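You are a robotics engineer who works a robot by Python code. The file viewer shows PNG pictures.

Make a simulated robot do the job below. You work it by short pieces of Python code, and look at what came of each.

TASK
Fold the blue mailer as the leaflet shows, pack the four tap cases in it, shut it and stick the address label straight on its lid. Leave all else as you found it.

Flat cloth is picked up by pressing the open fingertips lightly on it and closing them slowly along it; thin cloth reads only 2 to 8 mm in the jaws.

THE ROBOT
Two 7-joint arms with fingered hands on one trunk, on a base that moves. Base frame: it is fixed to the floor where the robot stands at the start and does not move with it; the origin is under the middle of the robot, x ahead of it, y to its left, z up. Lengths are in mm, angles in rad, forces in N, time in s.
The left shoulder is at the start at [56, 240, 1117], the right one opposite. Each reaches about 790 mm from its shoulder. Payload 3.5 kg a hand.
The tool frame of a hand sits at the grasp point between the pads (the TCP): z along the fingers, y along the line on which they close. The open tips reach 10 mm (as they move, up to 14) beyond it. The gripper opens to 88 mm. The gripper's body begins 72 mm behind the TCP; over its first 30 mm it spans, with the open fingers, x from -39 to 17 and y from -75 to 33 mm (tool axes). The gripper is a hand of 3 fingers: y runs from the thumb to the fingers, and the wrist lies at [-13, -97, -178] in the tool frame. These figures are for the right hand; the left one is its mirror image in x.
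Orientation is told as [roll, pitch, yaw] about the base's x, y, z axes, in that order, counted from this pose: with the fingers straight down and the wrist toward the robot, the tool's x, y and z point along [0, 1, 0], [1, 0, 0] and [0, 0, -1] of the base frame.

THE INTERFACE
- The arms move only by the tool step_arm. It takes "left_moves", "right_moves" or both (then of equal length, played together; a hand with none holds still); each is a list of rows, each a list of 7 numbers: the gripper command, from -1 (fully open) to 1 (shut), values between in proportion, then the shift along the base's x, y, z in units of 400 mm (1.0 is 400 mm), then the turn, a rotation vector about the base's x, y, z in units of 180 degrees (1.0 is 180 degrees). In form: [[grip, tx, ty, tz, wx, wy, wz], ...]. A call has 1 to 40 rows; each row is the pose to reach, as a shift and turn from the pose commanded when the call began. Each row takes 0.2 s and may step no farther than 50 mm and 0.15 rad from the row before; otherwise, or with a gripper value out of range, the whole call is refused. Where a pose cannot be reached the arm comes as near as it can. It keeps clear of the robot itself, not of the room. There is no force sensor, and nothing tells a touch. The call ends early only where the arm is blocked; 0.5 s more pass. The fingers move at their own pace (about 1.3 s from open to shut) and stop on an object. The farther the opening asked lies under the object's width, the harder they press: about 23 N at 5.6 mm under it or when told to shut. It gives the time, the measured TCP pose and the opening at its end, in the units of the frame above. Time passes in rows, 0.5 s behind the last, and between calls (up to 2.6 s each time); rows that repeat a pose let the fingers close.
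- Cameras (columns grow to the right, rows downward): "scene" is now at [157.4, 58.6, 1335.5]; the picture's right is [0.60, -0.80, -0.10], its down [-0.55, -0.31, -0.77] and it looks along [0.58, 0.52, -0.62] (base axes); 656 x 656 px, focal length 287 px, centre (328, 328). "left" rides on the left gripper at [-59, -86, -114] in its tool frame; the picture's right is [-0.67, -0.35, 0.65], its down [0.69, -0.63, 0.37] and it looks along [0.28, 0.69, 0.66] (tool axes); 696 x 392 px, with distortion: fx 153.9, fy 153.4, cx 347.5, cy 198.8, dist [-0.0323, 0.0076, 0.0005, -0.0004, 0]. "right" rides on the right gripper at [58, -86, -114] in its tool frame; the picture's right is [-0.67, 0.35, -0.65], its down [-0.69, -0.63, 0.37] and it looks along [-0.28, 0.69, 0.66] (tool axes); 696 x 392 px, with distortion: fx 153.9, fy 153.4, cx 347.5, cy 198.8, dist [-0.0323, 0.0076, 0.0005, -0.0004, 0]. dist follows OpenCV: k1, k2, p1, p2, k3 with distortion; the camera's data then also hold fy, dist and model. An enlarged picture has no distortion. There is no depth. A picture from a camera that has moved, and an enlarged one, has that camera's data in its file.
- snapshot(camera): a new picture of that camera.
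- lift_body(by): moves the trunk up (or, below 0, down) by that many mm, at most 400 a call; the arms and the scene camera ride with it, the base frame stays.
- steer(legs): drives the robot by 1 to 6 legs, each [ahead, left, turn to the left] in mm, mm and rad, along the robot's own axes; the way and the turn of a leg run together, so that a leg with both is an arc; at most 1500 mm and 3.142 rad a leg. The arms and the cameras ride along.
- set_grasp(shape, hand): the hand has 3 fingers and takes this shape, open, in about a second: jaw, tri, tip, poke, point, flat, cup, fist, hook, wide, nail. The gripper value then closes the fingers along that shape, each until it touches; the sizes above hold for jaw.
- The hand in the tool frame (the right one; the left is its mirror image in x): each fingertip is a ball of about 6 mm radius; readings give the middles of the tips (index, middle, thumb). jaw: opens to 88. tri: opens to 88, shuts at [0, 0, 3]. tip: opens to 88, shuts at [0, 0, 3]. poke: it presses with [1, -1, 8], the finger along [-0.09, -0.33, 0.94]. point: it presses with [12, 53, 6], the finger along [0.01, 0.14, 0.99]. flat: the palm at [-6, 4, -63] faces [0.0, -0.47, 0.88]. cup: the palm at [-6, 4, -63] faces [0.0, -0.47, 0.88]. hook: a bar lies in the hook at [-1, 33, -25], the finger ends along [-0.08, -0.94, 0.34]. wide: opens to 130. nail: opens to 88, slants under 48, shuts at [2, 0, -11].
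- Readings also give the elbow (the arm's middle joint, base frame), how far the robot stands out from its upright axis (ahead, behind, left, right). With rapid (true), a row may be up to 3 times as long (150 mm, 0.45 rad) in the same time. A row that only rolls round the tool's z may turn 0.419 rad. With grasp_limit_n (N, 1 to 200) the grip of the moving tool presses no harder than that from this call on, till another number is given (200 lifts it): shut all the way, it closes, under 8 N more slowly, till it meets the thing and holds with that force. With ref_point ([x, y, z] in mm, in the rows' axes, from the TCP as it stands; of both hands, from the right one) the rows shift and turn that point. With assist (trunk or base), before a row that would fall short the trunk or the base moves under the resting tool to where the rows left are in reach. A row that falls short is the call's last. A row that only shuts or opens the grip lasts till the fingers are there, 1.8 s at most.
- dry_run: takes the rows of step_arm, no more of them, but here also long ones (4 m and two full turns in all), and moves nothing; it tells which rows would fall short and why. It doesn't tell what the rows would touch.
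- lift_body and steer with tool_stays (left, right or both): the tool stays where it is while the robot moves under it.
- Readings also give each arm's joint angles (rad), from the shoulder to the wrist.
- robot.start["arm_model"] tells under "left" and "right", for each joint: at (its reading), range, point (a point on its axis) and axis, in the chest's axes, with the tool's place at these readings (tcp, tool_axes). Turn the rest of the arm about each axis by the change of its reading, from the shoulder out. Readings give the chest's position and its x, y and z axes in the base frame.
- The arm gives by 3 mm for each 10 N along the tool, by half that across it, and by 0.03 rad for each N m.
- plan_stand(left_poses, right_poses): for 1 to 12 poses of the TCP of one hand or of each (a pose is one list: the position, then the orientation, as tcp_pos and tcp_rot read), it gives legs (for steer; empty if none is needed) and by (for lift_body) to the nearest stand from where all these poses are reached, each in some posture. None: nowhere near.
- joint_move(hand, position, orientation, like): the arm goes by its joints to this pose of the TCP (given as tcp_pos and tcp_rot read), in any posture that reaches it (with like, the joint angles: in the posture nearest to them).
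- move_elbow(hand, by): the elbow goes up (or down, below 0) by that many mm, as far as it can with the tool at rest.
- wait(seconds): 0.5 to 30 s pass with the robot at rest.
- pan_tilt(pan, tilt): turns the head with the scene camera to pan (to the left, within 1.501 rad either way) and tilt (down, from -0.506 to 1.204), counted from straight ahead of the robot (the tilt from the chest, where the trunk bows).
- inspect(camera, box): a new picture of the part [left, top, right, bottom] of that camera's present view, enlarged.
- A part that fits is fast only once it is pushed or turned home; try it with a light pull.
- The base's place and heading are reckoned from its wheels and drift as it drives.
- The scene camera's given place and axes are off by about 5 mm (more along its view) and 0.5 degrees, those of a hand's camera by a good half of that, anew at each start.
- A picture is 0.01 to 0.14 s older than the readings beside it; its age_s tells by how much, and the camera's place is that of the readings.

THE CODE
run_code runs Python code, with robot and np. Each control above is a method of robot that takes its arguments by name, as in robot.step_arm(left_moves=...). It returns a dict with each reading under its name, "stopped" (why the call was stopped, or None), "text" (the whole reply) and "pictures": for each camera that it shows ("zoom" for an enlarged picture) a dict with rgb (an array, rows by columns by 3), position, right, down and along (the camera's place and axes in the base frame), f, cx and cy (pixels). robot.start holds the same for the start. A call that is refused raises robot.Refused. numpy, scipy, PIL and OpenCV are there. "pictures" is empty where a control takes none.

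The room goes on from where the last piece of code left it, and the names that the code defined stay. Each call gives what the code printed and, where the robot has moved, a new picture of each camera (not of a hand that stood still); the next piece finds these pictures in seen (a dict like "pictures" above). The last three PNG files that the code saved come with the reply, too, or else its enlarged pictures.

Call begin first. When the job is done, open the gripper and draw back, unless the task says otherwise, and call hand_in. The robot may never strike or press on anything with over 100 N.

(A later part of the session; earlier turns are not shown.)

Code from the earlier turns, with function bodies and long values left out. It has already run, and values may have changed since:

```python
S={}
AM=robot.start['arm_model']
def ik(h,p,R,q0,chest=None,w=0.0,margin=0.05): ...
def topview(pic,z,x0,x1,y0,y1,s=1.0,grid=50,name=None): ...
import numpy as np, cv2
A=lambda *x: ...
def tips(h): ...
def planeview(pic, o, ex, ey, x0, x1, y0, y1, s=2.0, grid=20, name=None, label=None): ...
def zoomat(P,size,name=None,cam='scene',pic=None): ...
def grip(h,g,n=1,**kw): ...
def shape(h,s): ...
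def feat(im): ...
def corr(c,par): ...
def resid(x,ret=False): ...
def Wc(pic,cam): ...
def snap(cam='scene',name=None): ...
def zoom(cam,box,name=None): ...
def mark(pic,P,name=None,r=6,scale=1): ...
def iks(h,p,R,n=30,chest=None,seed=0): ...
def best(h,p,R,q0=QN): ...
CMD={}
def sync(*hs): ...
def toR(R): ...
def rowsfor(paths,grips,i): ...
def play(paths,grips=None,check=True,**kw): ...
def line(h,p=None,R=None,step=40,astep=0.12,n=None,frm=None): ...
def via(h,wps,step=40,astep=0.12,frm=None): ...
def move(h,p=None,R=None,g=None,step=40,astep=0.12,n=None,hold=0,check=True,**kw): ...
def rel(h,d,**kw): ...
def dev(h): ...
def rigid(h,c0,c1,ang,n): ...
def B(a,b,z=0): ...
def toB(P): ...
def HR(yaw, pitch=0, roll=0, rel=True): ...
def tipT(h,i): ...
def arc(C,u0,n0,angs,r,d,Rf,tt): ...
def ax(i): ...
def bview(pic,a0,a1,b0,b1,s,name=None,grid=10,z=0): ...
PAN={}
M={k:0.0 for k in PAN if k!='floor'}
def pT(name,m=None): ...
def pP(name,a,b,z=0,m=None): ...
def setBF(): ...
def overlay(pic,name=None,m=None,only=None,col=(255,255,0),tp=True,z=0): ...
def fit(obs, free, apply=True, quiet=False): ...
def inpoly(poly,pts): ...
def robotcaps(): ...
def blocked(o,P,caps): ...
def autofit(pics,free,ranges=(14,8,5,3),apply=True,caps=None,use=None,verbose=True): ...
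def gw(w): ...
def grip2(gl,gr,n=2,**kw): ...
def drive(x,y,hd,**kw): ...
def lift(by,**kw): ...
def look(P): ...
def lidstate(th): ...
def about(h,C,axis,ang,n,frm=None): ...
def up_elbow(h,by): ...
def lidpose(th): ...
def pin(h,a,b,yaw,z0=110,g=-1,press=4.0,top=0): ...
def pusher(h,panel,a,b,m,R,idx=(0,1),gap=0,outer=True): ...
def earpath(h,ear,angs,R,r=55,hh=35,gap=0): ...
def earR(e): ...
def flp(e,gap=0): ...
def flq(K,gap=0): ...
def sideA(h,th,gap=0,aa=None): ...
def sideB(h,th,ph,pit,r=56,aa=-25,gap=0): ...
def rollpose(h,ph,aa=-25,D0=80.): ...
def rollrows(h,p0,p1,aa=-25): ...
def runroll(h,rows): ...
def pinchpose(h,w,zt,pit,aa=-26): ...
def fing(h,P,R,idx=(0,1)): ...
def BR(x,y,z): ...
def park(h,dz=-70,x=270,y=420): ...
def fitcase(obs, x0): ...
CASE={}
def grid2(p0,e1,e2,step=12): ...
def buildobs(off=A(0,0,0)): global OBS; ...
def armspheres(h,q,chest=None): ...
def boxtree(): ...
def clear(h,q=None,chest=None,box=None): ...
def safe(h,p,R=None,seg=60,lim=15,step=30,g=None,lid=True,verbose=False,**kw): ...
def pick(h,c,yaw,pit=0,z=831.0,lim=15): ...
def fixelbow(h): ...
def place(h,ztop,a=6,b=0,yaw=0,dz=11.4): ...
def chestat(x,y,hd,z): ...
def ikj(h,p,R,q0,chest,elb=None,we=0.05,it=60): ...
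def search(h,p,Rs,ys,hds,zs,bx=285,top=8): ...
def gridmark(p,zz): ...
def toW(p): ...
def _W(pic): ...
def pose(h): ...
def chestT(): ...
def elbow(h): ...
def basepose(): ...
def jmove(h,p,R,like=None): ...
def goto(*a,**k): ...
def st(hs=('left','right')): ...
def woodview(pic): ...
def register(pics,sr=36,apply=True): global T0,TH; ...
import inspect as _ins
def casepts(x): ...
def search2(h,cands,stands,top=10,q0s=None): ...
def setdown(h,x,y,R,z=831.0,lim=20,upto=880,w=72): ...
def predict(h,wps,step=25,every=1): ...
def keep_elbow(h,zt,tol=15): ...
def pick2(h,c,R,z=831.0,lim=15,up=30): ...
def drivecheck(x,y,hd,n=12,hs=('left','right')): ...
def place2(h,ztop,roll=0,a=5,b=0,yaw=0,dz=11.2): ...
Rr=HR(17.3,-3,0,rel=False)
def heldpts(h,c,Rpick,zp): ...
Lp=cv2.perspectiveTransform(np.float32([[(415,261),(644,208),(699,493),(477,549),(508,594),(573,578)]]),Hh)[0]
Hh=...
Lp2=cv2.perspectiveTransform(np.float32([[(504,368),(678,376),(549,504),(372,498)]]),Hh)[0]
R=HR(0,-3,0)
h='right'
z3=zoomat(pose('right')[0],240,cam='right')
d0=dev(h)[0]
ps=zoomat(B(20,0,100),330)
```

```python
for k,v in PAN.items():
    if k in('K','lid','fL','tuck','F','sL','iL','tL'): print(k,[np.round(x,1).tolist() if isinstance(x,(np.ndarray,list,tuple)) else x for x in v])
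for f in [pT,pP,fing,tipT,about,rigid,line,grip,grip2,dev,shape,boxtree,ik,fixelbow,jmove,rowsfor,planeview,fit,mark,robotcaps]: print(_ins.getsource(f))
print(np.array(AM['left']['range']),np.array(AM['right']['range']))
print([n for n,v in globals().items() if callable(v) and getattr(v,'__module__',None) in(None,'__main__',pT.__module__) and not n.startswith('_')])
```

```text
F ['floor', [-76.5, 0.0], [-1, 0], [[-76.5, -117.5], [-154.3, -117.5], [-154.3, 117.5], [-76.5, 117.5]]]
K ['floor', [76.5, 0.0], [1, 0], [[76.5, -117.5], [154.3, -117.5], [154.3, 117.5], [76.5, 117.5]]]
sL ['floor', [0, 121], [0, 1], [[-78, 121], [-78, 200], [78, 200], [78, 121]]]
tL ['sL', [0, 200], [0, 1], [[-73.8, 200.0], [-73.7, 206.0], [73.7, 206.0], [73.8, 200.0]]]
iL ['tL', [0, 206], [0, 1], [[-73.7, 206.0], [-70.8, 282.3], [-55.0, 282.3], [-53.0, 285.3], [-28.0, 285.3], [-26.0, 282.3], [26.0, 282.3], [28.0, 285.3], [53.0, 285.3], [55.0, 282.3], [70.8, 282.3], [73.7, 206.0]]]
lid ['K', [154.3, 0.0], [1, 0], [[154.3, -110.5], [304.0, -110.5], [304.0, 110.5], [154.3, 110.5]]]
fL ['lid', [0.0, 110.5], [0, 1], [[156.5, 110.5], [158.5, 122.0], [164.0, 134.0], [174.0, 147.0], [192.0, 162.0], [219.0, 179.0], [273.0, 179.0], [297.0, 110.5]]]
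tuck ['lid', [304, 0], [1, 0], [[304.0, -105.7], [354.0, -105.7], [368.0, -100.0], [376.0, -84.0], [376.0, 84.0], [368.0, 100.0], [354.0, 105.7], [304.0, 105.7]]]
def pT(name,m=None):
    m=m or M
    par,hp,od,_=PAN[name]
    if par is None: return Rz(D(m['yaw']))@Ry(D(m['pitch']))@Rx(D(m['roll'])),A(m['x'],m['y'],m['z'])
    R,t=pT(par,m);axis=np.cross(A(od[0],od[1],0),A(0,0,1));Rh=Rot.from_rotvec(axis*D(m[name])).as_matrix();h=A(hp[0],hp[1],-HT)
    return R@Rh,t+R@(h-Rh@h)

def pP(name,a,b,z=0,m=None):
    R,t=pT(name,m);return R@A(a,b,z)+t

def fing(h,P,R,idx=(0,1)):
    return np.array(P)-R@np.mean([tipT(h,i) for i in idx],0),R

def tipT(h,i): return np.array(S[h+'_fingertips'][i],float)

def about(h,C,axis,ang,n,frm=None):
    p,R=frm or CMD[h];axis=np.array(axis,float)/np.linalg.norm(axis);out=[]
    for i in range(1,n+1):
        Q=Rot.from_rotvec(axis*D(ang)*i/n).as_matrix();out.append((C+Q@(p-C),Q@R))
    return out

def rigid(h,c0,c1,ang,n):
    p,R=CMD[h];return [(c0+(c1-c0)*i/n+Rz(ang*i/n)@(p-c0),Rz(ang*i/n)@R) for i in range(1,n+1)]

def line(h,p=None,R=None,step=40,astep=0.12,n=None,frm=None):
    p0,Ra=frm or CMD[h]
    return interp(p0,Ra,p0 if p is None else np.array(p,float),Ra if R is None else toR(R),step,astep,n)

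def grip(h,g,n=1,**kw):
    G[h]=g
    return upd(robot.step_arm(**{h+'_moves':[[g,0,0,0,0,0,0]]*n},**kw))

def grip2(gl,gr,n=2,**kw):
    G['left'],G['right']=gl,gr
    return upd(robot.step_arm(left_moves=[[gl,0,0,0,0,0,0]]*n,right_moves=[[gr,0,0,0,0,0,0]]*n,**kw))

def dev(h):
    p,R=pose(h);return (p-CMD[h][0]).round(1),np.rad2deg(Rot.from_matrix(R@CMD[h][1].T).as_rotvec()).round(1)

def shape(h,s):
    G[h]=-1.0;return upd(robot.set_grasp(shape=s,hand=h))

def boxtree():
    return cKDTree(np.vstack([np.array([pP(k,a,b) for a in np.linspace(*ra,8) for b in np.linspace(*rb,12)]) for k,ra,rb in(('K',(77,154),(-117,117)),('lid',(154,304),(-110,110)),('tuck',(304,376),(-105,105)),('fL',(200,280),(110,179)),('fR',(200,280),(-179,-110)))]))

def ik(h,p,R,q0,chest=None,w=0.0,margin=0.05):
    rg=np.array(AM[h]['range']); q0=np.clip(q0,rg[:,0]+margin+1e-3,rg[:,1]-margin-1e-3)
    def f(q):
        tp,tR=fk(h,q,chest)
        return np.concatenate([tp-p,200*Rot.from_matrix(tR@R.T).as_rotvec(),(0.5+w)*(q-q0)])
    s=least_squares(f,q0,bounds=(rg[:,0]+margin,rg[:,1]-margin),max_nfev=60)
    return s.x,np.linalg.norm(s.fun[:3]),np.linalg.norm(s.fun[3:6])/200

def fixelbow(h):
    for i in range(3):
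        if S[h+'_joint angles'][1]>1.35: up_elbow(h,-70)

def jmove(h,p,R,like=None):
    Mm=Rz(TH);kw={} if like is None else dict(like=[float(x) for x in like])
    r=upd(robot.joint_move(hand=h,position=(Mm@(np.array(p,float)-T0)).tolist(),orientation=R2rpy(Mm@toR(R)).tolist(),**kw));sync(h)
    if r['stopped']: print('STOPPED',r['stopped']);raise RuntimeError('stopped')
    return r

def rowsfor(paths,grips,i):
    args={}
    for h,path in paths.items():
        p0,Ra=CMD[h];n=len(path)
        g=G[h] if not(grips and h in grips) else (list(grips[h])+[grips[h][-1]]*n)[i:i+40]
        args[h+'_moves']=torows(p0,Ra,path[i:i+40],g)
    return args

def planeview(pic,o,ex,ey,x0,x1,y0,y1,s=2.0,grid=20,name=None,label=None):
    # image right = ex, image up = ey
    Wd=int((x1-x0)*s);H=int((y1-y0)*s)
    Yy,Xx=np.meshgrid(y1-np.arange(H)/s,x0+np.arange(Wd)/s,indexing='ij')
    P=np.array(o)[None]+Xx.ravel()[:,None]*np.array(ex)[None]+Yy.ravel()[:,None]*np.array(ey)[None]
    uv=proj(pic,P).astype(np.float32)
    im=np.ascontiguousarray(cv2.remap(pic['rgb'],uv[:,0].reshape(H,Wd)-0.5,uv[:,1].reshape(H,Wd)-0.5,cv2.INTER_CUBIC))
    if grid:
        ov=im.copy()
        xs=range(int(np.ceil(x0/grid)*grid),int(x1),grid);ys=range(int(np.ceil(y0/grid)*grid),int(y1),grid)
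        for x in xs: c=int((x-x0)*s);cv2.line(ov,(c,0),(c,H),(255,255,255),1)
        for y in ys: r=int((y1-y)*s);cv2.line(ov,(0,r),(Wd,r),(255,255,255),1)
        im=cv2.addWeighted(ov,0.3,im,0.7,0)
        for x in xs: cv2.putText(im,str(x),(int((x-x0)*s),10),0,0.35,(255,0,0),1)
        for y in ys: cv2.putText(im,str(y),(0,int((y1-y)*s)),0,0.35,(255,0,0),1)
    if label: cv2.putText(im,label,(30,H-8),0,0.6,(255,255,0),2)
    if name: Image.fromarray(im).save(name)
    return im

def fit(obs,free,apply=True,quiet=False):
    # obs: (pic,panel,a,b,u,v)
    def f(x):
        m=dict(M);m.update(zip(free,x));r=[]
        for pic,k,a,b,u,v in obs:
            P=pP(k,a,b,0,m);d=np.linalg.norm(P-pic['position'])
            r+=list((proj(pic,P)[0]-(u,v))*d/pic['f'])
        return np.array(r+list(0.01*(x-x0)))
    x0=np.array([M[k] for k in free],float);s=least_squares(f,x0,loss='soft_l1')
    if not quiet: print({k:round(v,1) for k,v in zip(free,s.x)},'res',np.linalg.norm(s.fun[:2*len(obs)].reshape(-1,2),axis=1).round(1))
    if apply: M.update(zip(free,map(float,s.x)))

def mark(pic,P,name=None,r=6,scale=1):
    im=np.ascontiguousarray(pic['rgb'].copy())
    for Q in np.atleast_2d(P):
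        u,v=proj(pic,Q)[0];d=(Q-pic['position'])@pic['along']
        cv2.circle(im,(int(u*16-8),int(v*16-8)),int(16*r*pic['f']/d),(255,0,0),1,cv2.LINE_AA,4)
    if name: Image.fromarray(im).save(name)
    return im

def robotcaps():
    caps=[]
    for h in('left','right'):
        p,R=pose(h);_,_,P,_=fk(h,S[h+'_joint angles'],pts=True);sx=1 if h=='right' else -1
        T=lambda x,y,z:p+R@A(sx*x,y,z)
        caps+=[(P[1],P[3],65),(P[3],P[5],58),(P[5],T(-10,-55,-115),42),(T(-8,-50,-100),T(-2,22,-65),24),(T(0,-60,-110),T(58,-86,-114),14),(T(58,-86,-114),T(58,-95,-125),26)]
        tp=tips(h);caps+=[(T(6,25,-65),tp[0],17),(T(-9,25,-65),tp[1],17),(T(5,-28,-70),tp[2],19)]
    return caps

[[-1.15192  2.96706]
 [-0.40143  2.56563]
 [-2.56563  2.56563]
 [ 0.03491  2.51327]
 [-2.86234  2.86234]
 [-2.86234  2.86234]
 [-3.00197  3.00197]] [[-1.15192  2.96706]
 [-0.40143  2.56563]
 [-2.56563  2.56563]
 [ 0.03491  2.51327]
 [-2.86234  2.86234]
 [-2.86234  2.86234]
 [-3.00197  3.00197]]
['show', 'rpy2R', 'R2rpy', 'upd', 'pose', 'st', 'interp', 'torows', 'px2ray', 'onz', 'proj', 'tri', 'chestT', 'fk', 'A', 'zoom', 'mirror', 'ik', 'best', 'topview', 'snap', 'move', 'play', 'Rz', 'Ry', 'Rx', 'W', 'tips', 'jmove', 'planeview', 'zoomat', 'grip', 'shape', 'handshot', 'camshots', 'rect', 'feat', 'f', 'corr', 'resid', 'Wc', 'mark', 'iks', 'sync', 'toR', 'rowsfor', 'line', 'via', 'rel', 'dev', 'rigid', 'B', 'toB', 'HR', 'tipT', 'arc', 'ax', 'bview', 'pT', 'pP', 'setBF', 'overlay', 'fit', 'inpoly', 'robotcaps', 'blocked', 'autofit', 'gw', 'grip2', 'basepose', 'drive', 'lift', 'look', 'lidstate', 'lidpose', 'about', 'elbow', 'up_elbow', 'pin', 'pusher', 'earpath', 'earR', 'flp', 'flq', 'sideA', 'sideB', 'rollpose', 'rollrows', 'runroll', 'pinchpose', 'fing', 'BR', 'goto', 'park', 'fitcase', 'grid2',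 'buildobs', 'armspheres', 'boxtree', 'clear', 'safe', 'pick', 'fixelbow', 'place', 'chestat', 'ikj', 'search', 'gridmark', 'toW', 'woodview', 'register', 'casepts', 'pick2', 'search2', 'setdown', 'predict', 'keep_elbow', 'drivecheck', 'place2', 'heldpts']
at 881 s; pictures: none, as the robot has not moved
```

```python
drivecheck(110,-51,0,10)
drive(110,-51,0);look(B(30,0,120))
register([zoomat([800,300,820],300),zoomat([600,200,820],300),zoomat([950,200,820],300)])
ps=zoomat(B(20,0,120),330);autofit([ps],['x','y','yaw','F','K','lid','fL','fR','tuck']);overlay(ps,'a.png');st()
def mm(**k): m=dict(M);m.update(k);return m
RL=HR(0,0,-65);RR=HR(0,0,65)
Pp=pP('fL',272,128,-1.4)
print('pinch',Pp.round())
predict('left',[(A(560,260,1080),HR(0,0,-35)),(Pp-80*RL[:,2],RL),(Pp-3*RL[:,2],RL)])
def tuckpose(t,d=55,b=-30,gap=0): return pusher('right','tuck',304+d,b,mm(tuck=t),HR(0,-12-0.25*t,0),gap=gap)
p0,R0_=tuckpose(0,gap=15)
predict('right',[(A(560,-200,1160),R0_),(p0+A(0,0,55),R0_),(p0,R0_)]+[tuckpose(t) for t in(0,45,92)])
```

```text
[('left', (192, 'dispenser', 'fing', np.float64(0.0))), ('right', (89, 'neighbour', 'fing', np.float64(1.0)))]
base [115. -50.] -0.2
register: n 575 inliers 546 shift [-1.  -0.4] at [956. 439.] rot deg -0.05
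{'x': 620.0, 'y': -51.1, 'yaw': 0.4, 'F': 85.2, 'K': 87.3, 'lid': 0.6, 'fL': 2.9, 'fR': 6.6, 'tuck': 1.7} n 164 med 0.16 inl {'F': 28, 'eFL': 1, 'eFR': 1, 'eKL': 0, 'fL': 27, 'fR': 27, 'iL': 5, 'iR': 3, 'lid': 3, 'sL': 10, 'sR': 10, 'tuck': 44}
left [ 412.9  349.  1049.1] [ -0.4   1.  -14.8] w 66.6 jaw elb [209. 446. 973.] q [ 0.18  0.96  0.96  2.4   2.79 -2.84  1.51]
right [ 535.9 -363.6 1000.2] [ 0.3 -0.1 -0. ] w 65.1 jaw elb [ 265. -572. 1059.] q [ 0.44  1.29  0.07  2.36  1.73 -1.93  1.46]
stopped None t 883.7 base [114. -49.] -0.2 chest [ 133.  -49. 1135.]
pinch [ 703.   77. 1017.]
[ 560.  260. 1080.] worst (143, 'table', 'upper') end (143, 'table', 'upper') err 0.0 [ 0.7   0.66  0.58  2.09  2.36 -2.71  1.84] [354. 361. 952.] margin 0.15
[ 702.  150. 1051.] worst (51, 'lid', 'thumb') end (51, 'lid', 'thumb') err 0.0 [ 1.13 -0.07  0.99  1.68  1.53 -2.5   1.24] [435. 134. 969.] margin 0.33
[ 703.   80. 1018.] worst (8, 'lid', 'palm') end (8, 'lid', 'palm') err 0.0 [ 1.09 -0.27  0.94  1.74  1.27 -2.27  1.03] [407.  80. 955.] margin 0.13
[ 560. -200. 1160.] worst (105, 'neighbour', 'fing') end (112, 'lid', 'fing') err 0.0 [ 1.6   1.13 -0.67  2.28  2.05 -2.33  2.19] [ 419. -478. 1201.] margin 0.24
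[ 692.  -78. 1154.] worst (46, 'lid', 'fing') end (53, 'lid', 'fing') err 0.0 [ 1.67  0.58 -0.76  1.62  1.55 -2.22  1.86] [ 491. -332. 1167.] margin 0.64
[ 692.  -78. 1099.] worst (14, 'lid', 'fing') end (14, 'lid', 'fing') err 0.0 [ 1.55  0.58 -0.8   1.7   1.43 -2.15  1.87] [ 489. -342. 1131.] margin 0.71
[ 677.  -78. 1099.] worst (5, 'lid', 'fing') end (5, 'lid', 'fing') err 0.0 [ 1.55  0.6  -0.81  1.77  1.48 -2.2   1.95] [ 488. -347. 1133.] margin 0.66
[ 637.  -78. 1082.] worst (-9, 'lid', 'fing') end (14, 'lid', 'fing') err 0.0 [ 1.48  0.63 -0.9   2.06  1.35 -2.32  2.18] [ 483. -364. 1113.] margin 0.45
[ 618.  -79. 1038.] worst (23, 'lid', 'fing') end (41, 'lid', 'fing') err 0.0 [ 1.36  0.63 -1.08  2.22  1.   -2.34  2.31] [ 473. -372. 1073.] margin 0.29
at 884 s; pictures: scene, right, left, a.png
```

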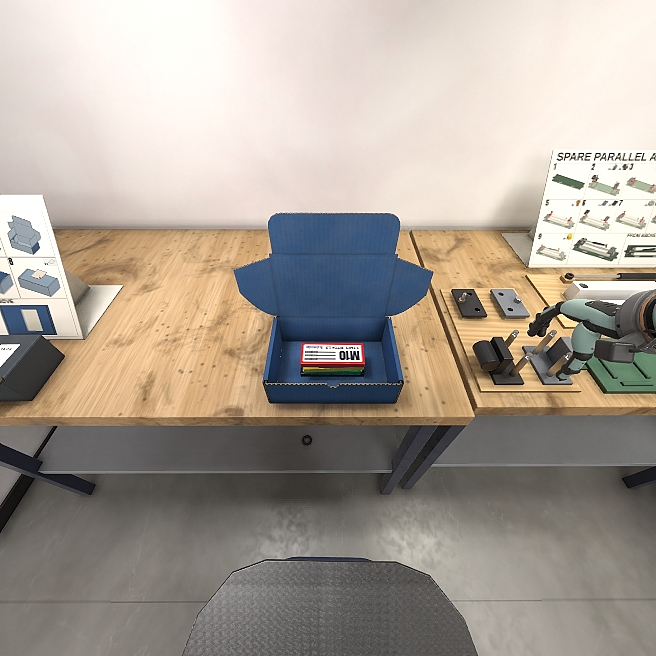

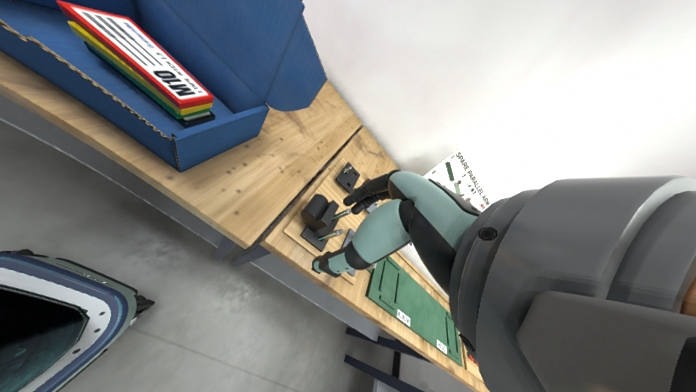

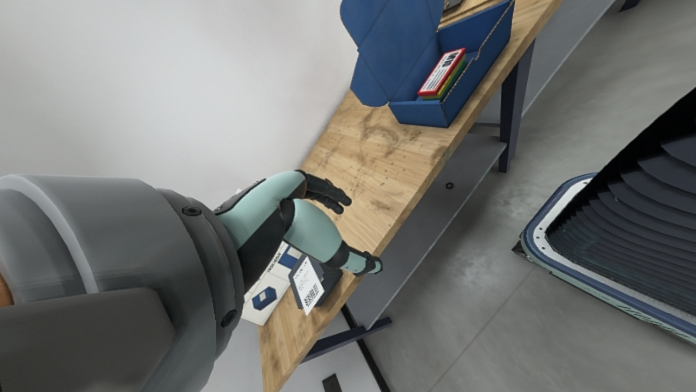

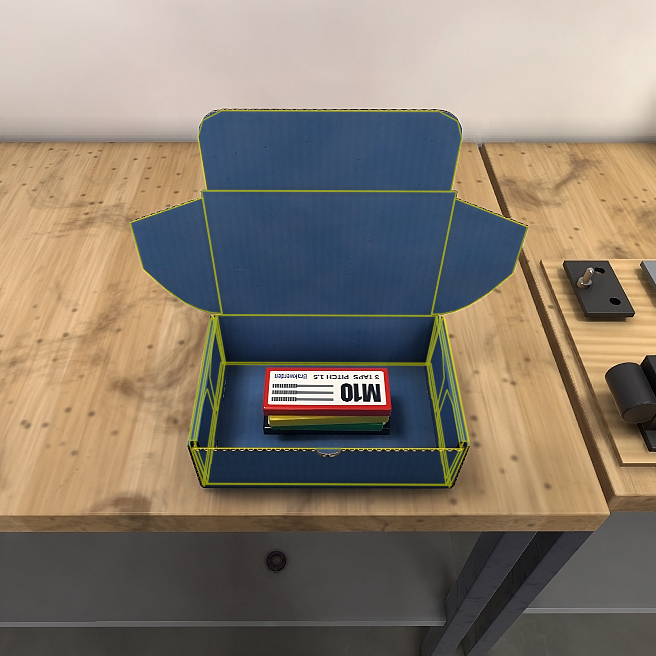

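```python
keep_elbow('left',1040)
safe('left',A(560,270,1080),HR(0,0,-35),lim=20,g=gw(50));keep_elbow('left',1090)
safe('left',Pp-85*RL[:,2],RL,lim=15);keep_elbow('left',1080)
sync('left');print(dev('left'))
pl=snap('left');overlay(pl,'a.png')
predict('left',[(Pp-3*RL[:,2],RL)])
```

```text
left elbow [ 134.  474. 1032.] None (array([-2.1,  1.8, -0.9]), array([ 0., -0.,  0.]))
   elbow [ 134.  474. 1032.] (254, 'dispenser', 'fing') [-0.19  1.15  1.04  2.39  2.33 -2.08  0.95]
left at [ 559.  270. 1079.] min clearance (175, 'lid', 'fing') elbow [ 244.  478. 1058.]
left elbow [ 222.  487. 1093.] None (array([-0.3,  0.4, -1.4]), array([ 0.2, -0.2,  0.2]))
   elbow [ 222.  487. 1093.] (175, 'lid', 'fing') [ 0.21  1.42  0.38  2.06  2.1  -1.38  1.15]
left at [ 701.  153. 1052.] min clearance (56, 'lid', 'thumb') elbow [ 350.  406. 1003.]
left elbow [ 344.  439. 1075.] None (array([ 0.9,  0.9, -2.1]), array([0.1, 0.1, 0.3]))
   elbow [ 344.  439. 1075.] (56, 'lid', 'thumb') [ 0.86  1.22 -0.53  1.69  2.11 -0.7   0.9 ]
(array([0., 0., 0.]), array([0., 0., 0.]))
[ 703.   80. 1018.] worst (8, 'lid', 'palm') end (8, 'lid', 'palm') err 0.0 [ 0.94  1.1  -0.7   1.74  1.75 -0.55  1.13] [ 373.  415. 1058.] margin 0.77
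at 894 s; pictures: scene, left, a.png
```

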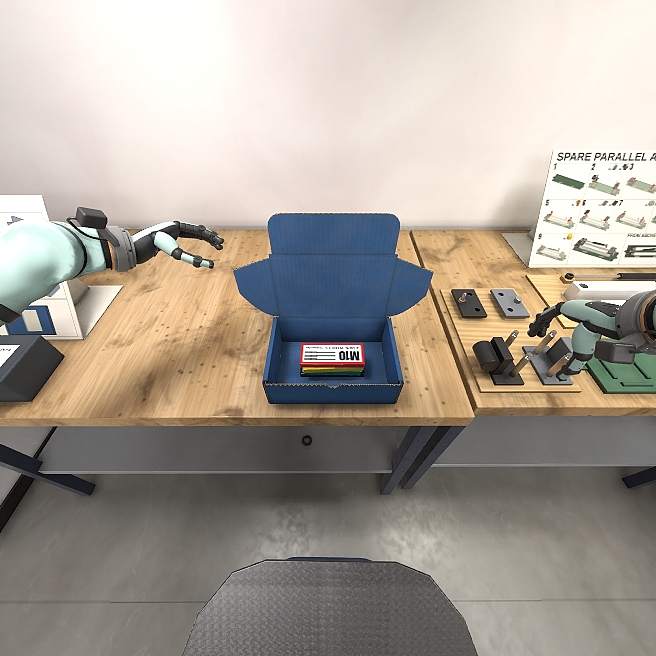

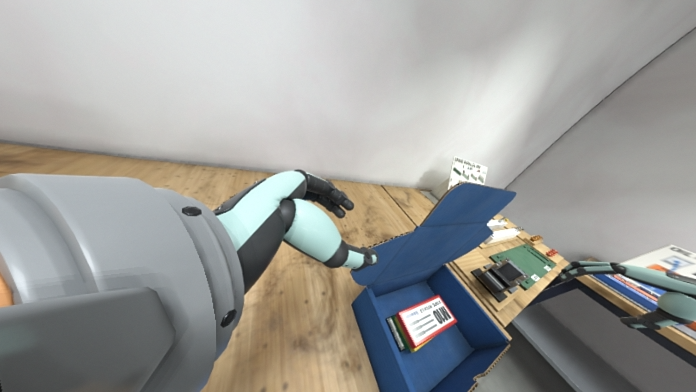

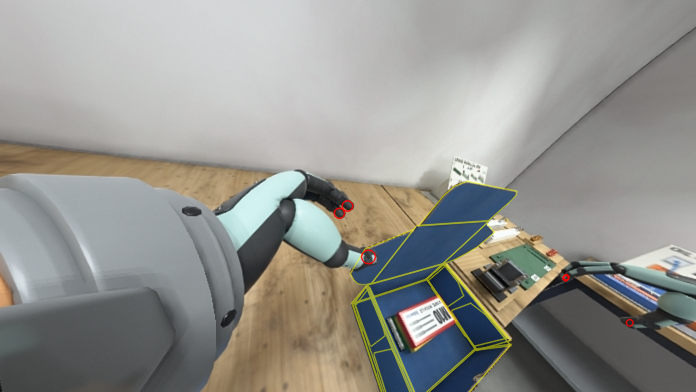

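```python
zl=zoomat(B(60,60,150),330,cam='left');autofit([zoomat(B(20,0,120),330),zl],['x','y','yaw','F','K','lid','fL','fR','tuck'])
Pp=pP('fL',272,128,-1.4)
move('left',Pp-30*RL[:,2],RL,step=20);d0=dev('left')[0]
move('left',Pp-3*RL[:,2]-d0,RL,step=12);print(dev('left'))
grip('left',gw(14),2);grip('left',1,4,grasp_limit_n=15);print(S['left_width'],dev('left'))
p0,R0_=tuckpose(0,gap=14)
safe('right',A(560,-220,1165),R0_,lim=20,g=-1)
safe('right',p0+A(0,0,55),R0_,lim=15)
move('right',p0,R0_,step=20);st()
ps=zoomat(B(20,0,150),360);autofit([ps,snap('left')],['x','y','yaw','K','lid','fL','fR','tuck']);overlay(ps,'a.png')
```

```text
{'x': 618.7, 'y': -51.5, 'yaw': 0.8, 'F': 86.2, 'K': 87.3, 'lid': 0.8, 'fL': 0.5, 'fR': 6.0, 'tuck': 0.8} n 303 med 0.46 inl {'F': 28, 'K': 1, 'eFL': 1, 'eFR': 3, 'eKL': 0, 'eKR': 2, 'fL': 40, 'fR': 44, 'iL': 5, 'iR': 2, 'lid': 4, 'sL': 20, 'sR': 10, 'tuck': 66}
(array([-1.9, -0.4,  0.6]), array([ 0.3, -0.4, -0.2]))
0.0 (array([-1. , -0.2,  1.4]), array([ 0.2, -0.3, -0.2]))
right at [ 560. -217. 1165.] min clearance (124, 'lid', 'fing') elbow [ 403. -495. 1206.]
right at [ 690.  -75. 1153.] min clearance (49, 'lid', 'fing') elbow [ 487. -334. 1175.]
left [ 701.8   81.8 1017.5] [-64.9  -0.5   0.3] w 0.0 jaw elb [ 367.  418. 1067.] q [ 0.95  1.12 -0.73  1.75  1.76 -0.52  1.1 ]
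right [ 690.1  -76.4 1099.3] [ -0.3 -12.2   0.7] w 82.9 jaw elb [ 490. -345. 1138.] q [ 1.55  0.59 -0.81  1.74  1.44 -2.17  1.9 ]
stopped None t 910.3 base [114. -49.] -0.2 chest [ 135.  -49. 1138.]
{'x': 619.1, 'y': -50.5, 'yaw': 0.9, 'K': 86.7, 'lid': 2.4, 'fL': -2.3, 'fR': 6.8, 'tuck': 0.8} n 257 med 0.87 inl {'F': 40, 'eFL': 5, 'eFR': 3, 'eKL': 0, 'eKR': 4, 'fL': 17, 'fR': 44, 'iL': 3, 'iR': 6, 'lid': 4, 'sL': 10, 'sR': 12, 'tuck': 32}
at 910 s; pictures: scene, right, left, a.png
```

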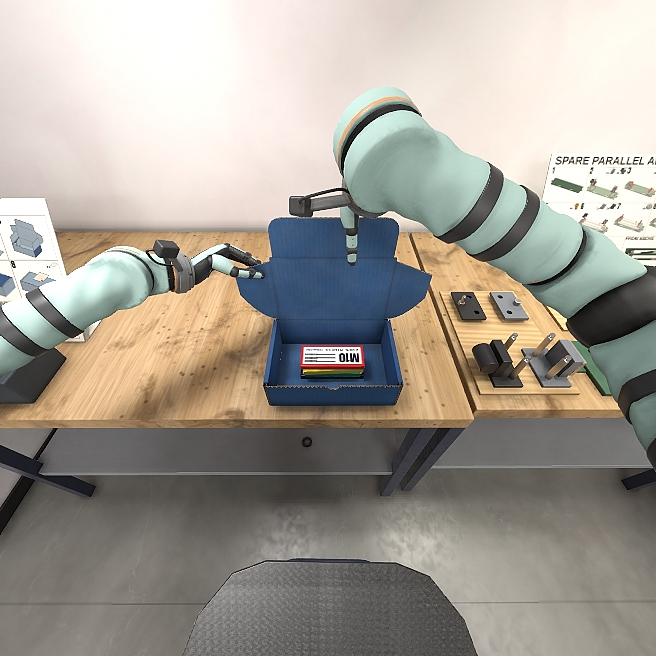

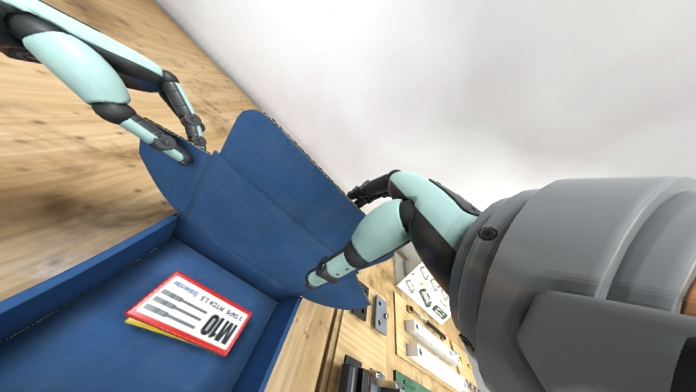

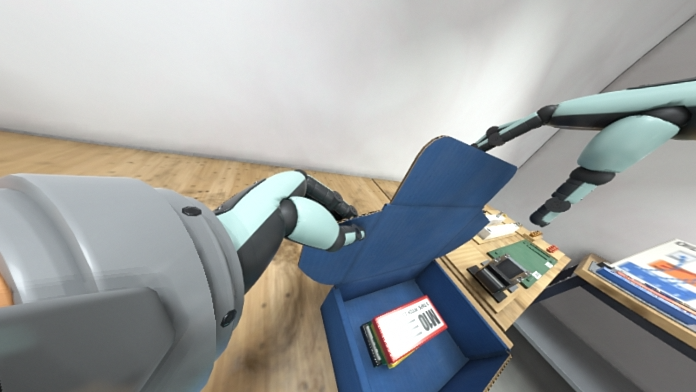

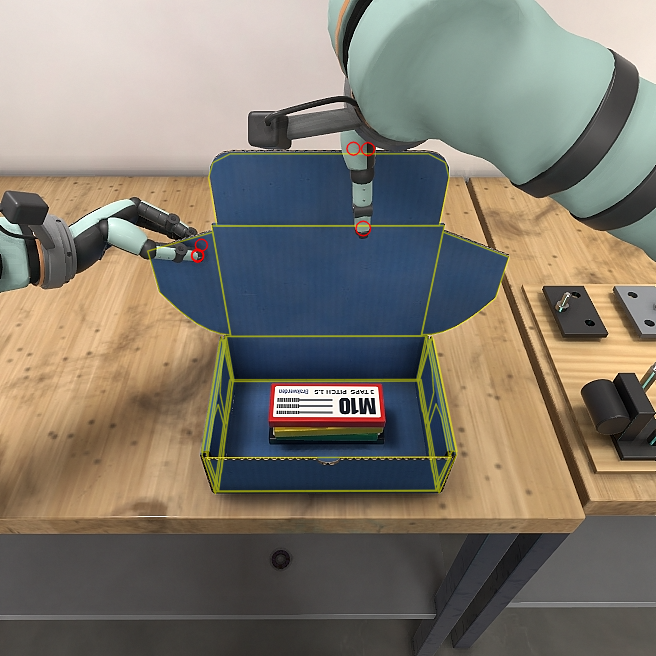

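```python
ps=zoomat(B(20,0,150),360);autofit([ps],['x','y','yaw','F','K','lid','fL','fR','tuck'])
M0=dict(M)
path=via('right',[tuckpose(0)+(8,)])+[tuckpose(t) for t in np.arange(6,49,6)]
play({'right':path});M['tuck']=48
ps=zoomat(B(20,0,150),360);autofit([ps],['x','y','yaw','K','lid','fL','fR','tuck']);overlay(ps,'a.png');print(dev('left'),dev('right'))
overlay(snap('left'),'b.png')
```

```text
{'x': 620.7, 'y': -50.1, 'yaw': 0.7, 'F': 85.1, 'K': 87.3, 'lid': 0.9, 'fL': -0.2, 'fR': 6.6, 'tuck': -1.1} n 129 med 0.15 inl {'F': 28, 'eFL': 4, 'eFR': 2, 'eKL': 0, 'fL': 17, 'fR': 27, 'iL': 4, 'iR': 6, 'lid': 3, 'sL': 10, 'sR': 10, 'tuck': 15}
{'x': 628.8, 'y': -45.1, 'yaw': -4.2, 'K': 87.7, 'lid': 10.3, 'fL': -2.6, 'fR': 6.6, 'tuck': 21.6} n 115 med 0.15 inl {'F': 28, 'eFL': 5, 'eFR': 3, 'eKL': 4, 'eKR': 0, 'fL': 13, 'iL': 8, 'iR': 5, 'lid': 1, 'sL': 10, 'sR': 10, 'tuck': 20}
(array([-2.3, -0.8,  0.2]), array([ 0.1, -0.6, -0.3])) (array([-0.5,  1.6,  3.3]), array([-0. , -0.3, -0.1]))
at 913 s; pictures: scene, right, a.png, b.png
```

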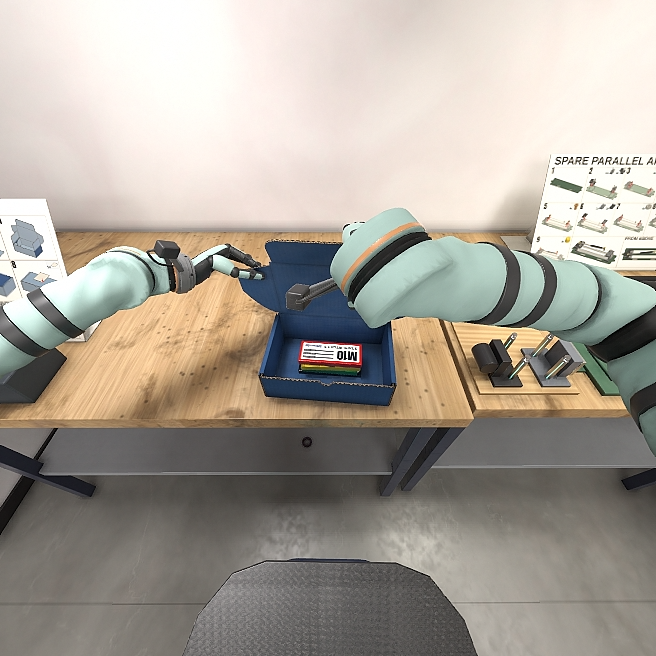

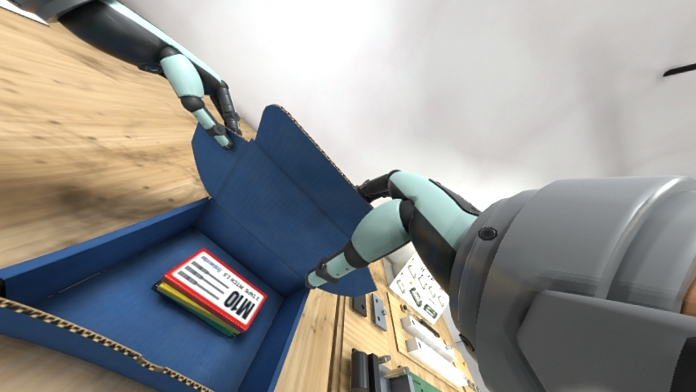

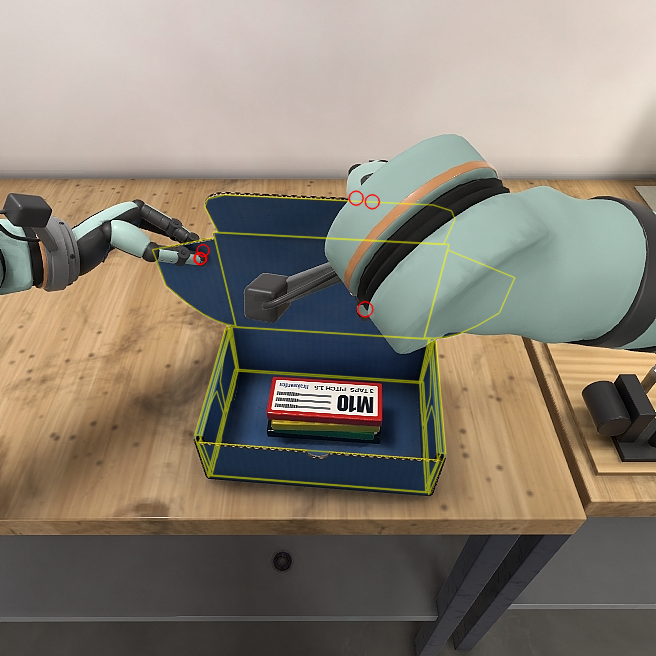

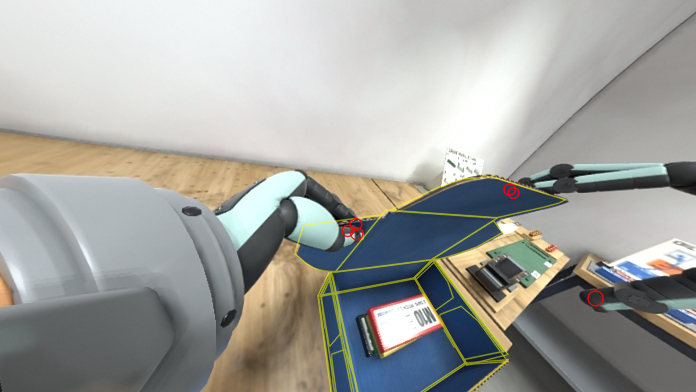

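```python
p,R=CMD['right']
play({'right':via('right',[(p+A(14,0,14),R,6),(p+A(32,0,30),HR(0,-15,0),8)])});print(dev('right'))
grip('left',gw(50),3,grasp_limit_n=200)
move('left',CMD['left'][0]-85*RL[:,2],step=20)
rel('right',[0,0,55],step=20)
safe('right',A(590,-230,1170),HR(0,-10,0),lim=5)
ps=zoomat(B(20,0,150),360);M['lid']=5;M['tuck']=8
autofit([ps],['x','y','yaw','F','K','lid','fL','fR','tuck']);overlay(ps,'a.png');st()
```

```text
(array([1. , 1.2, 0. ]), array([-0.3, -0.2, -0.1]))
right at [ 591. -227. 1171.] min clearance (74, 'lid', 'thumb') elbow [ 415. -483. 1199.]
{'x': 627.4, 'y': -44.3, 'yaw': -3.6, 'F': 85.2, 'K': 87.3, 'lid': 2.3, 'fL': 2.8, 'fR': 6.6, 'tuck': 5.1} n 174 med 0.16 inl {'F': 28, 'eFL': 7, 'eFR': 1, 'eKL': 2, 'fL': 27, 'fR': 27, 'iL': 6, 'iR': 5, 'lid': 3, 'sL': 10, 'sR': 10, 'tuck': 45}
left [ 702.   159.  1054.4] [-65.1  -0.1   0.1] w 50.6 jaw elb [ 342.  441. 1081.] q [ 0.85  1.22 -0.53  1.67  2.14 -0.71  0.84]
right [ 590.8 -226.8 1171.1] [ -0.3 -10.1  -4. ] w 83.3 jaw elb [ 415. -483. 1199.] q [ 1.55  1.14 -0.62  2.16  2.05 -2.37  2.12]
stopped None t 922.8 base [114. -49.] -0.2 chest [ 133.  -48. 1141.]
at 923 s; pictures: scene, right, left, a.png
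```

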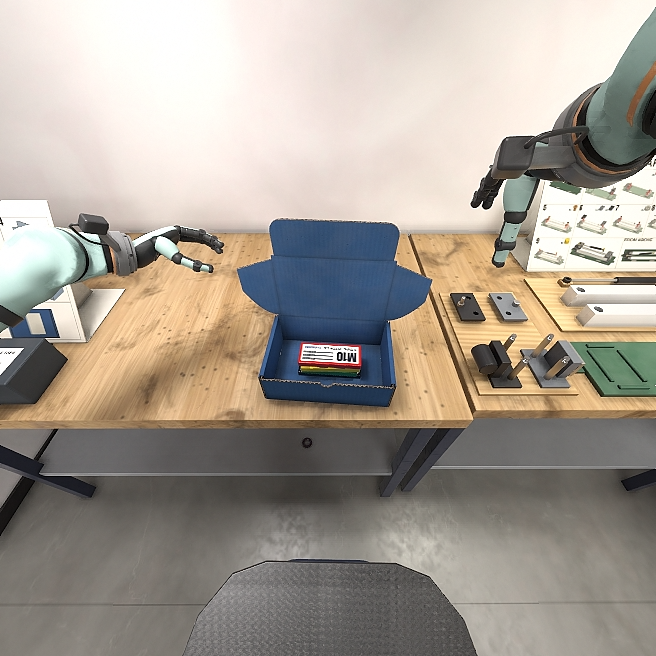

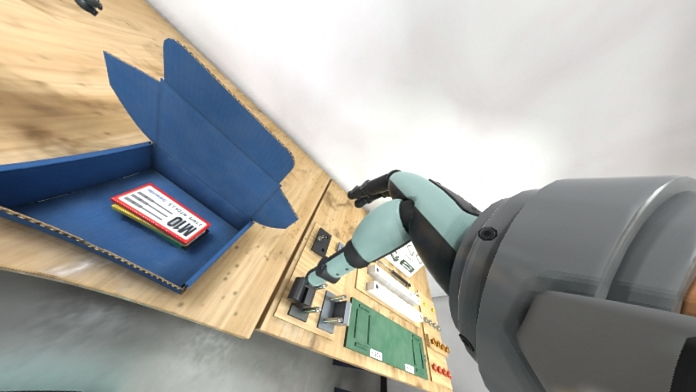

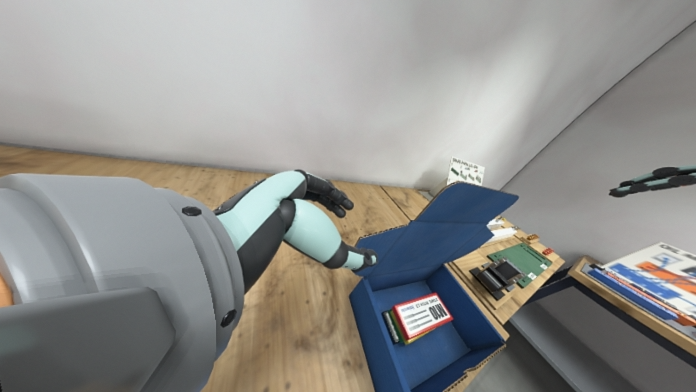

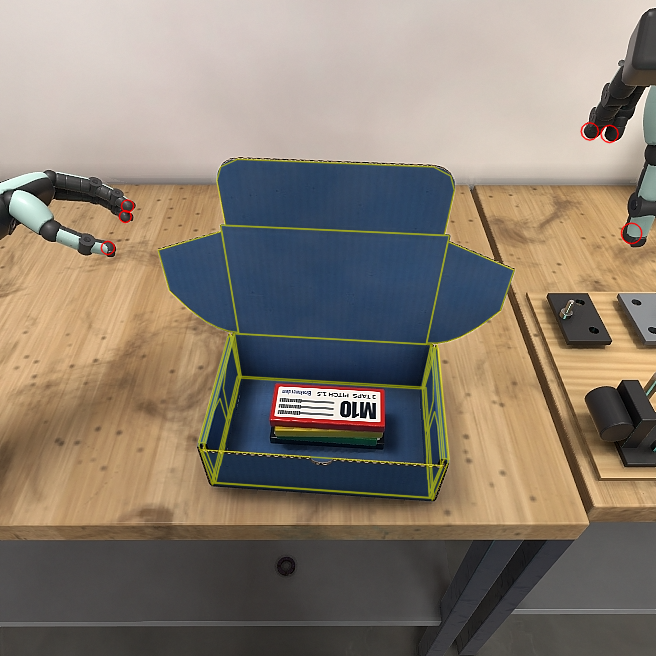

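```python
M0=dict(M)
def tp(t,lid,lead,d=42,b=0):
    m=dict(M0);m.update(tuck=t,lid=lid);ang=m['K']-90+lid+t
    R=HR(0,-(ang+lead),0);return pP('tuck',304+d,b,-1.4,m)-R@A(0,-0.5,3),R
def sched(t): return (t,np.interp(t,[5,92],[M0['lid'],-2]),np.interp(t,[5,20,55,92],[0,8,3,-9]))
p0,R0_=tp(M0['tuck'],M0['lid'],0)
predict('right',[(p0+A(0,0,60),R0_),(p0,R0_)]+[tp(*sched(t)) for t in(25,45,70,92)])
safe('right',p0+A(-5,0,62),R0_,lim=5,g=gw(50));d0=dev('right')[0]
move('right',p0-d0,R0_,step=15);print(dev('right'))
grip('right',gw(14),2);grip('right',1,4,grasp_limit_n=200);print(S['right_width'],dev('right'))
play({'right':[tp(*sched(t)) for t in np.arange(9,46,4)]});print(dev('right'))
M['tuck']=45
pl=zoomat(B(50,0,150),330,cam='left');ps=zoomat(B(20,0,150),360);autofit([ps,pl],['x','y','yaw','K','lid','tuck']);overlay(pl,'a.png');overlay(ps,'b.png')
```

```text
[ 705.  -49. 1154.] worst (48, 'lid', 'fing') end (50, 'lid', 'thumb') err 0.0 [ 1.75  0.45 -0.78  1.37  1.62 -2.26  1.88] [ 493. -287. 1188.] margin 0.61
[ 705.  -49. 1094.] worst (24, 'lid', 'palm') end (24, 'lid', 'palm') err 0.0 [ 1.62  0.45 -0.83  1.46  1.5  -2.18  1.9 ] [ 494. -299. 1148.] margin 0.68
[ 693.  -48. 1090.] worst (9, 'lid', 'fing') end (9, 'lid', 'fing') err 0.0 [ 1.51  0.52 -0.98  1.83  1.03 -2.15  2.08] [ 490. -326. 1117.] margin 0.68
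[ 683.  -48. 1082.] worst (0, 'lid', 'fing') end (0, 'lid', 'fing') err 0.0 [ 1.46  0.53 -1.14  1.94  0.7  -2.17  2.21] [ 486. -334. 1099.] margin 0.57
[ 676.  -47. 1067.] worst (-3, 'lid', 'fing') end (6, 'lid', 'fing') err 0.0 [ 1.42  0.52 -1.36  1.94  0.34 -2.21  2.38] [ 482. -333. 1080.] margin 0.58
[ 675.  -47. 1052.] worst (11, 'lid', 'fing') end (20, 'lid', 'fing') err 0.0 [ 1.39  0.48 -1.51  1.82  0.08 -2.26  2.52] [ 479. -326. 1064.] margin 0.48
right at [ 701.  -49. 1158.] min clearance (52, 'lid', 'fing') elbow [ 493. -289. 1194.]
(array([ 1.5,  2.9, -0.6]), array([-0.1,  0.1, -0.2]))
0.0 (array([ 0.5,  1.4, -1. ]), array([-0.2, -0. , -0.3]))
(array([-2.2,  2.5,  2.9]), array([ 0.2, -0.1, -0.3]))
{'x': 628.5, 'y': -44.5, 'yaw': -3.4, 'K': 88.6, 'lid': 2.9, 'tuck': 27.0} n 219 med 0.7 inl {'F': 34, 'eFL': 4, 'eFR': 3, 'eKL': 3, 'eKR': 1, 'fL': 23, 'fR': 17, 'iL': 3, 'iR': 2, 'lid': 2, 'sL': 10, 'sR': 15, 'tuck': 37}
at 934 s; pictures: scene, right, a.png, b.png
```

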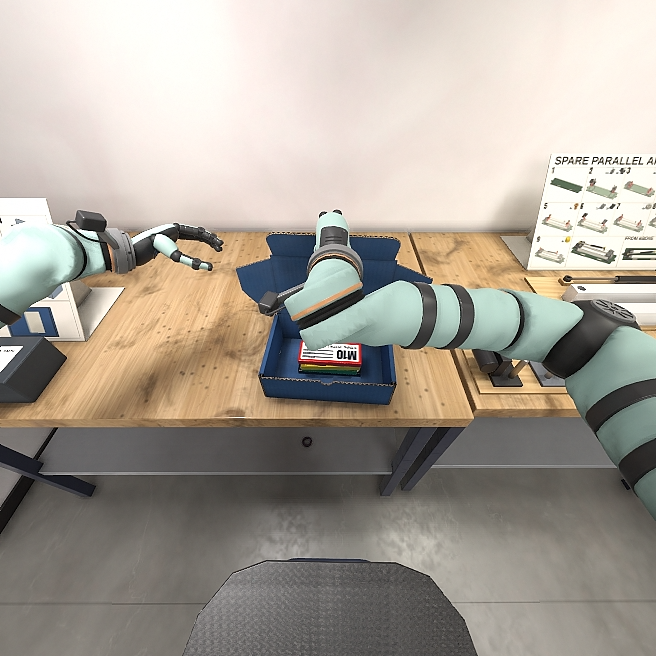

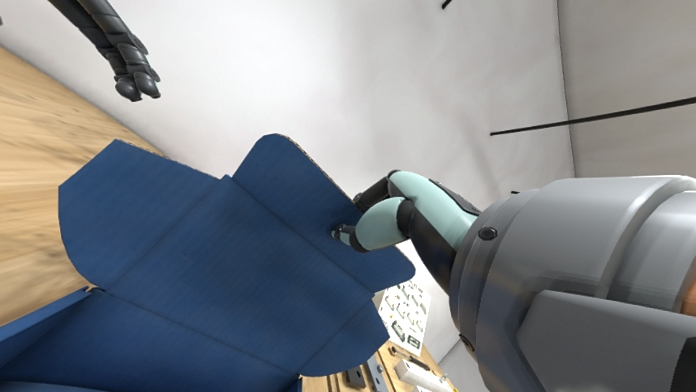

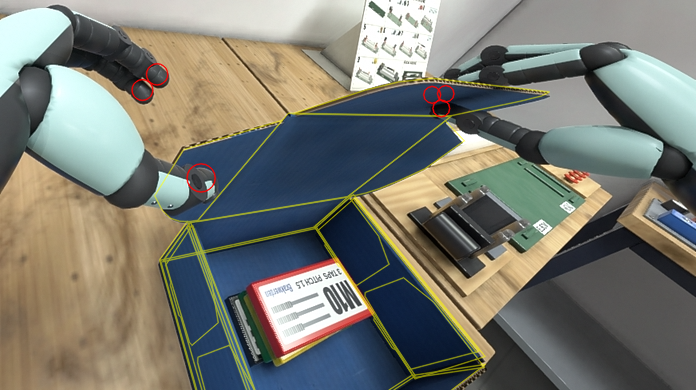

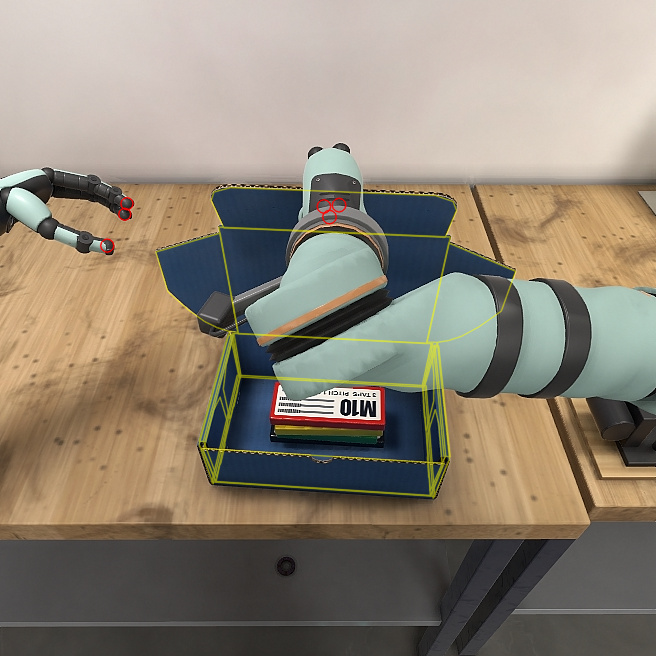

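```python
def fitlid(free=('x','y','yaw','K','lid','tuck'),cam='left',show=True,size=330):
    pl=zoomat(B(50,0,150),size,cam=cam);ps=zoomat(B(20,0,130),360);autofit([ps,pl],list(free))
    if show: overlay(pl,'a.png');overlay(ps,'b.png')
    return ps,pl
def tp2(t,pit,dz,lid=0):
    p,R=tp(t,lid,0);R2=HR(0,pit,0);return p+R@A(0,-0.5,3)-R2@A(0,-0.5,3)+A(0,0,dz),R2
play({'right':via('right',[tp2(48,-49,-4)+(2,),tp2(55,-52,-6)+(2.5,),tp2(65,-60,-6)+(2.5,)])});print(dev('right'),S['right_width'])
M['tuck']=60;fitlid();
```

```text
(array([-2.7,  1.9,  6.4]), array([ 0.2, -0.5, -0.2])) 0.0
{'x': 625.7, 'y': -45.1, 'yaw': -3.4, 'K': 86.1, 'lid': 3.1, 'tuck': 61.3} n 166 med 0.71 inl {'F': 0, 'eFL': 5, 'eFR': 2, 'eKL': 0, 'eKR': 10, 'fL': 28, 'fR': 28, 'iL': 1, 'iR': 11, 'lid': 1, 'sL': 20, 'sR': 0, 'tuck': 16}
at 936 s; pictures: scene, right, a.png, b.png
```

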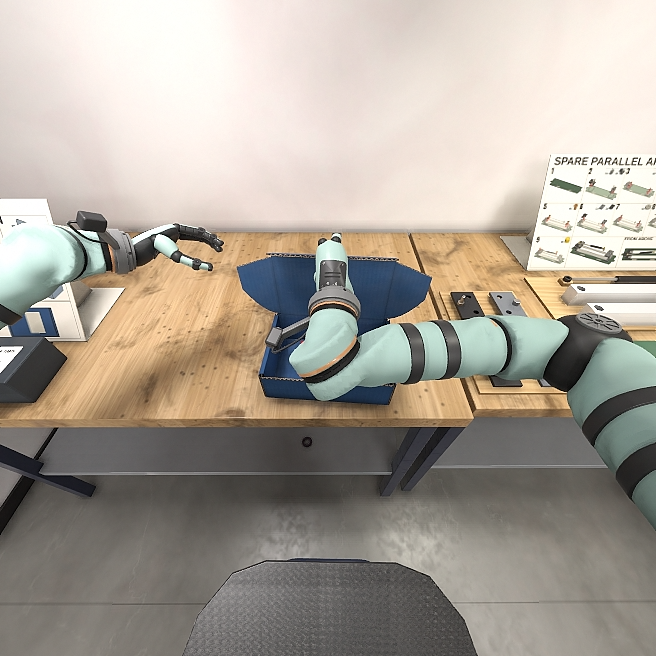

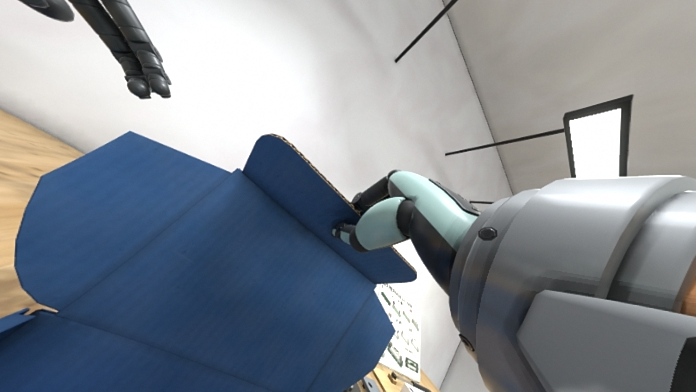

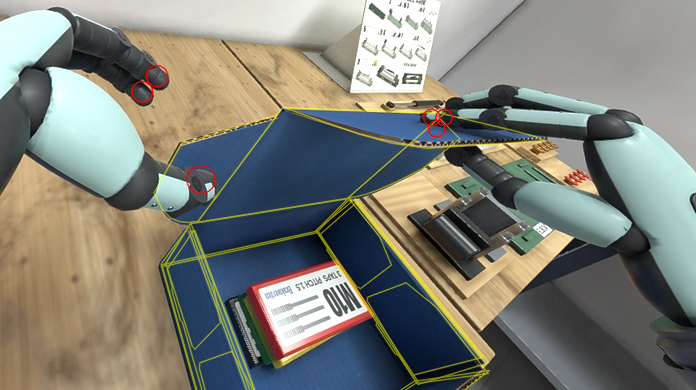

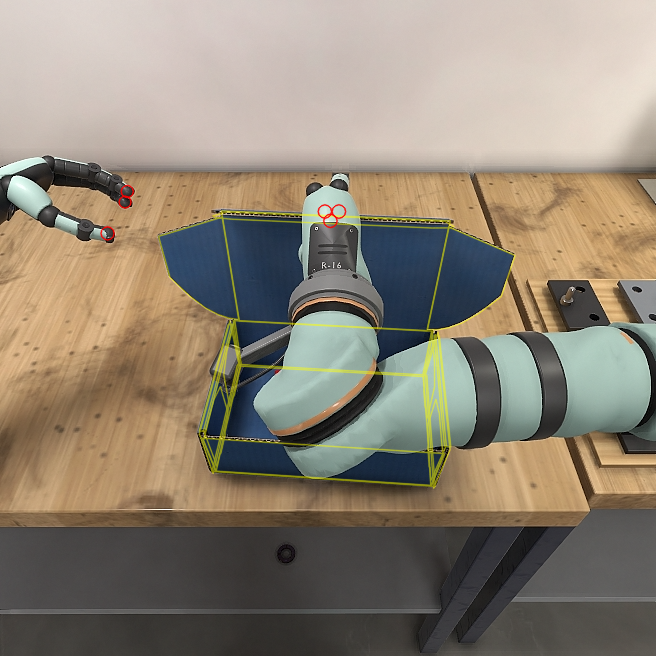

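```python
play({'right':via('right',[tp2(78,-70,-5.5,-1)+(2.5,),tp2(92,-80,-5,-2)+(2.5,)])});print(dev('right'),S['right_width'],clear('right'))
M['tuck']=90;fitlid();
```

```text
(array([-2.1,  2.3,  2.8]), array([ 0.2, -0.6, -0. ])) 0.0 (92, 'neighbour', 'upper')
{'x': 626.1, 'y': -44.7, 'yaw': -3.2, 'K': 84.8, 'lid': 2.8, 'tuck': 91.6} n 220 med 0.55 inl {'F': 0, 'K': 0, 'eFL': 6, 'eFR': 1, 'eKL': 8, 'eKR': 16, 'fL': 32, 'fR': 28, 'iL': 2, 'iR': 11, 'lid': 5, 'sL': 20, 'sR': 0, 'tuck': 29}
at 938 s; pictures: scene, right, a.png, b.png
```

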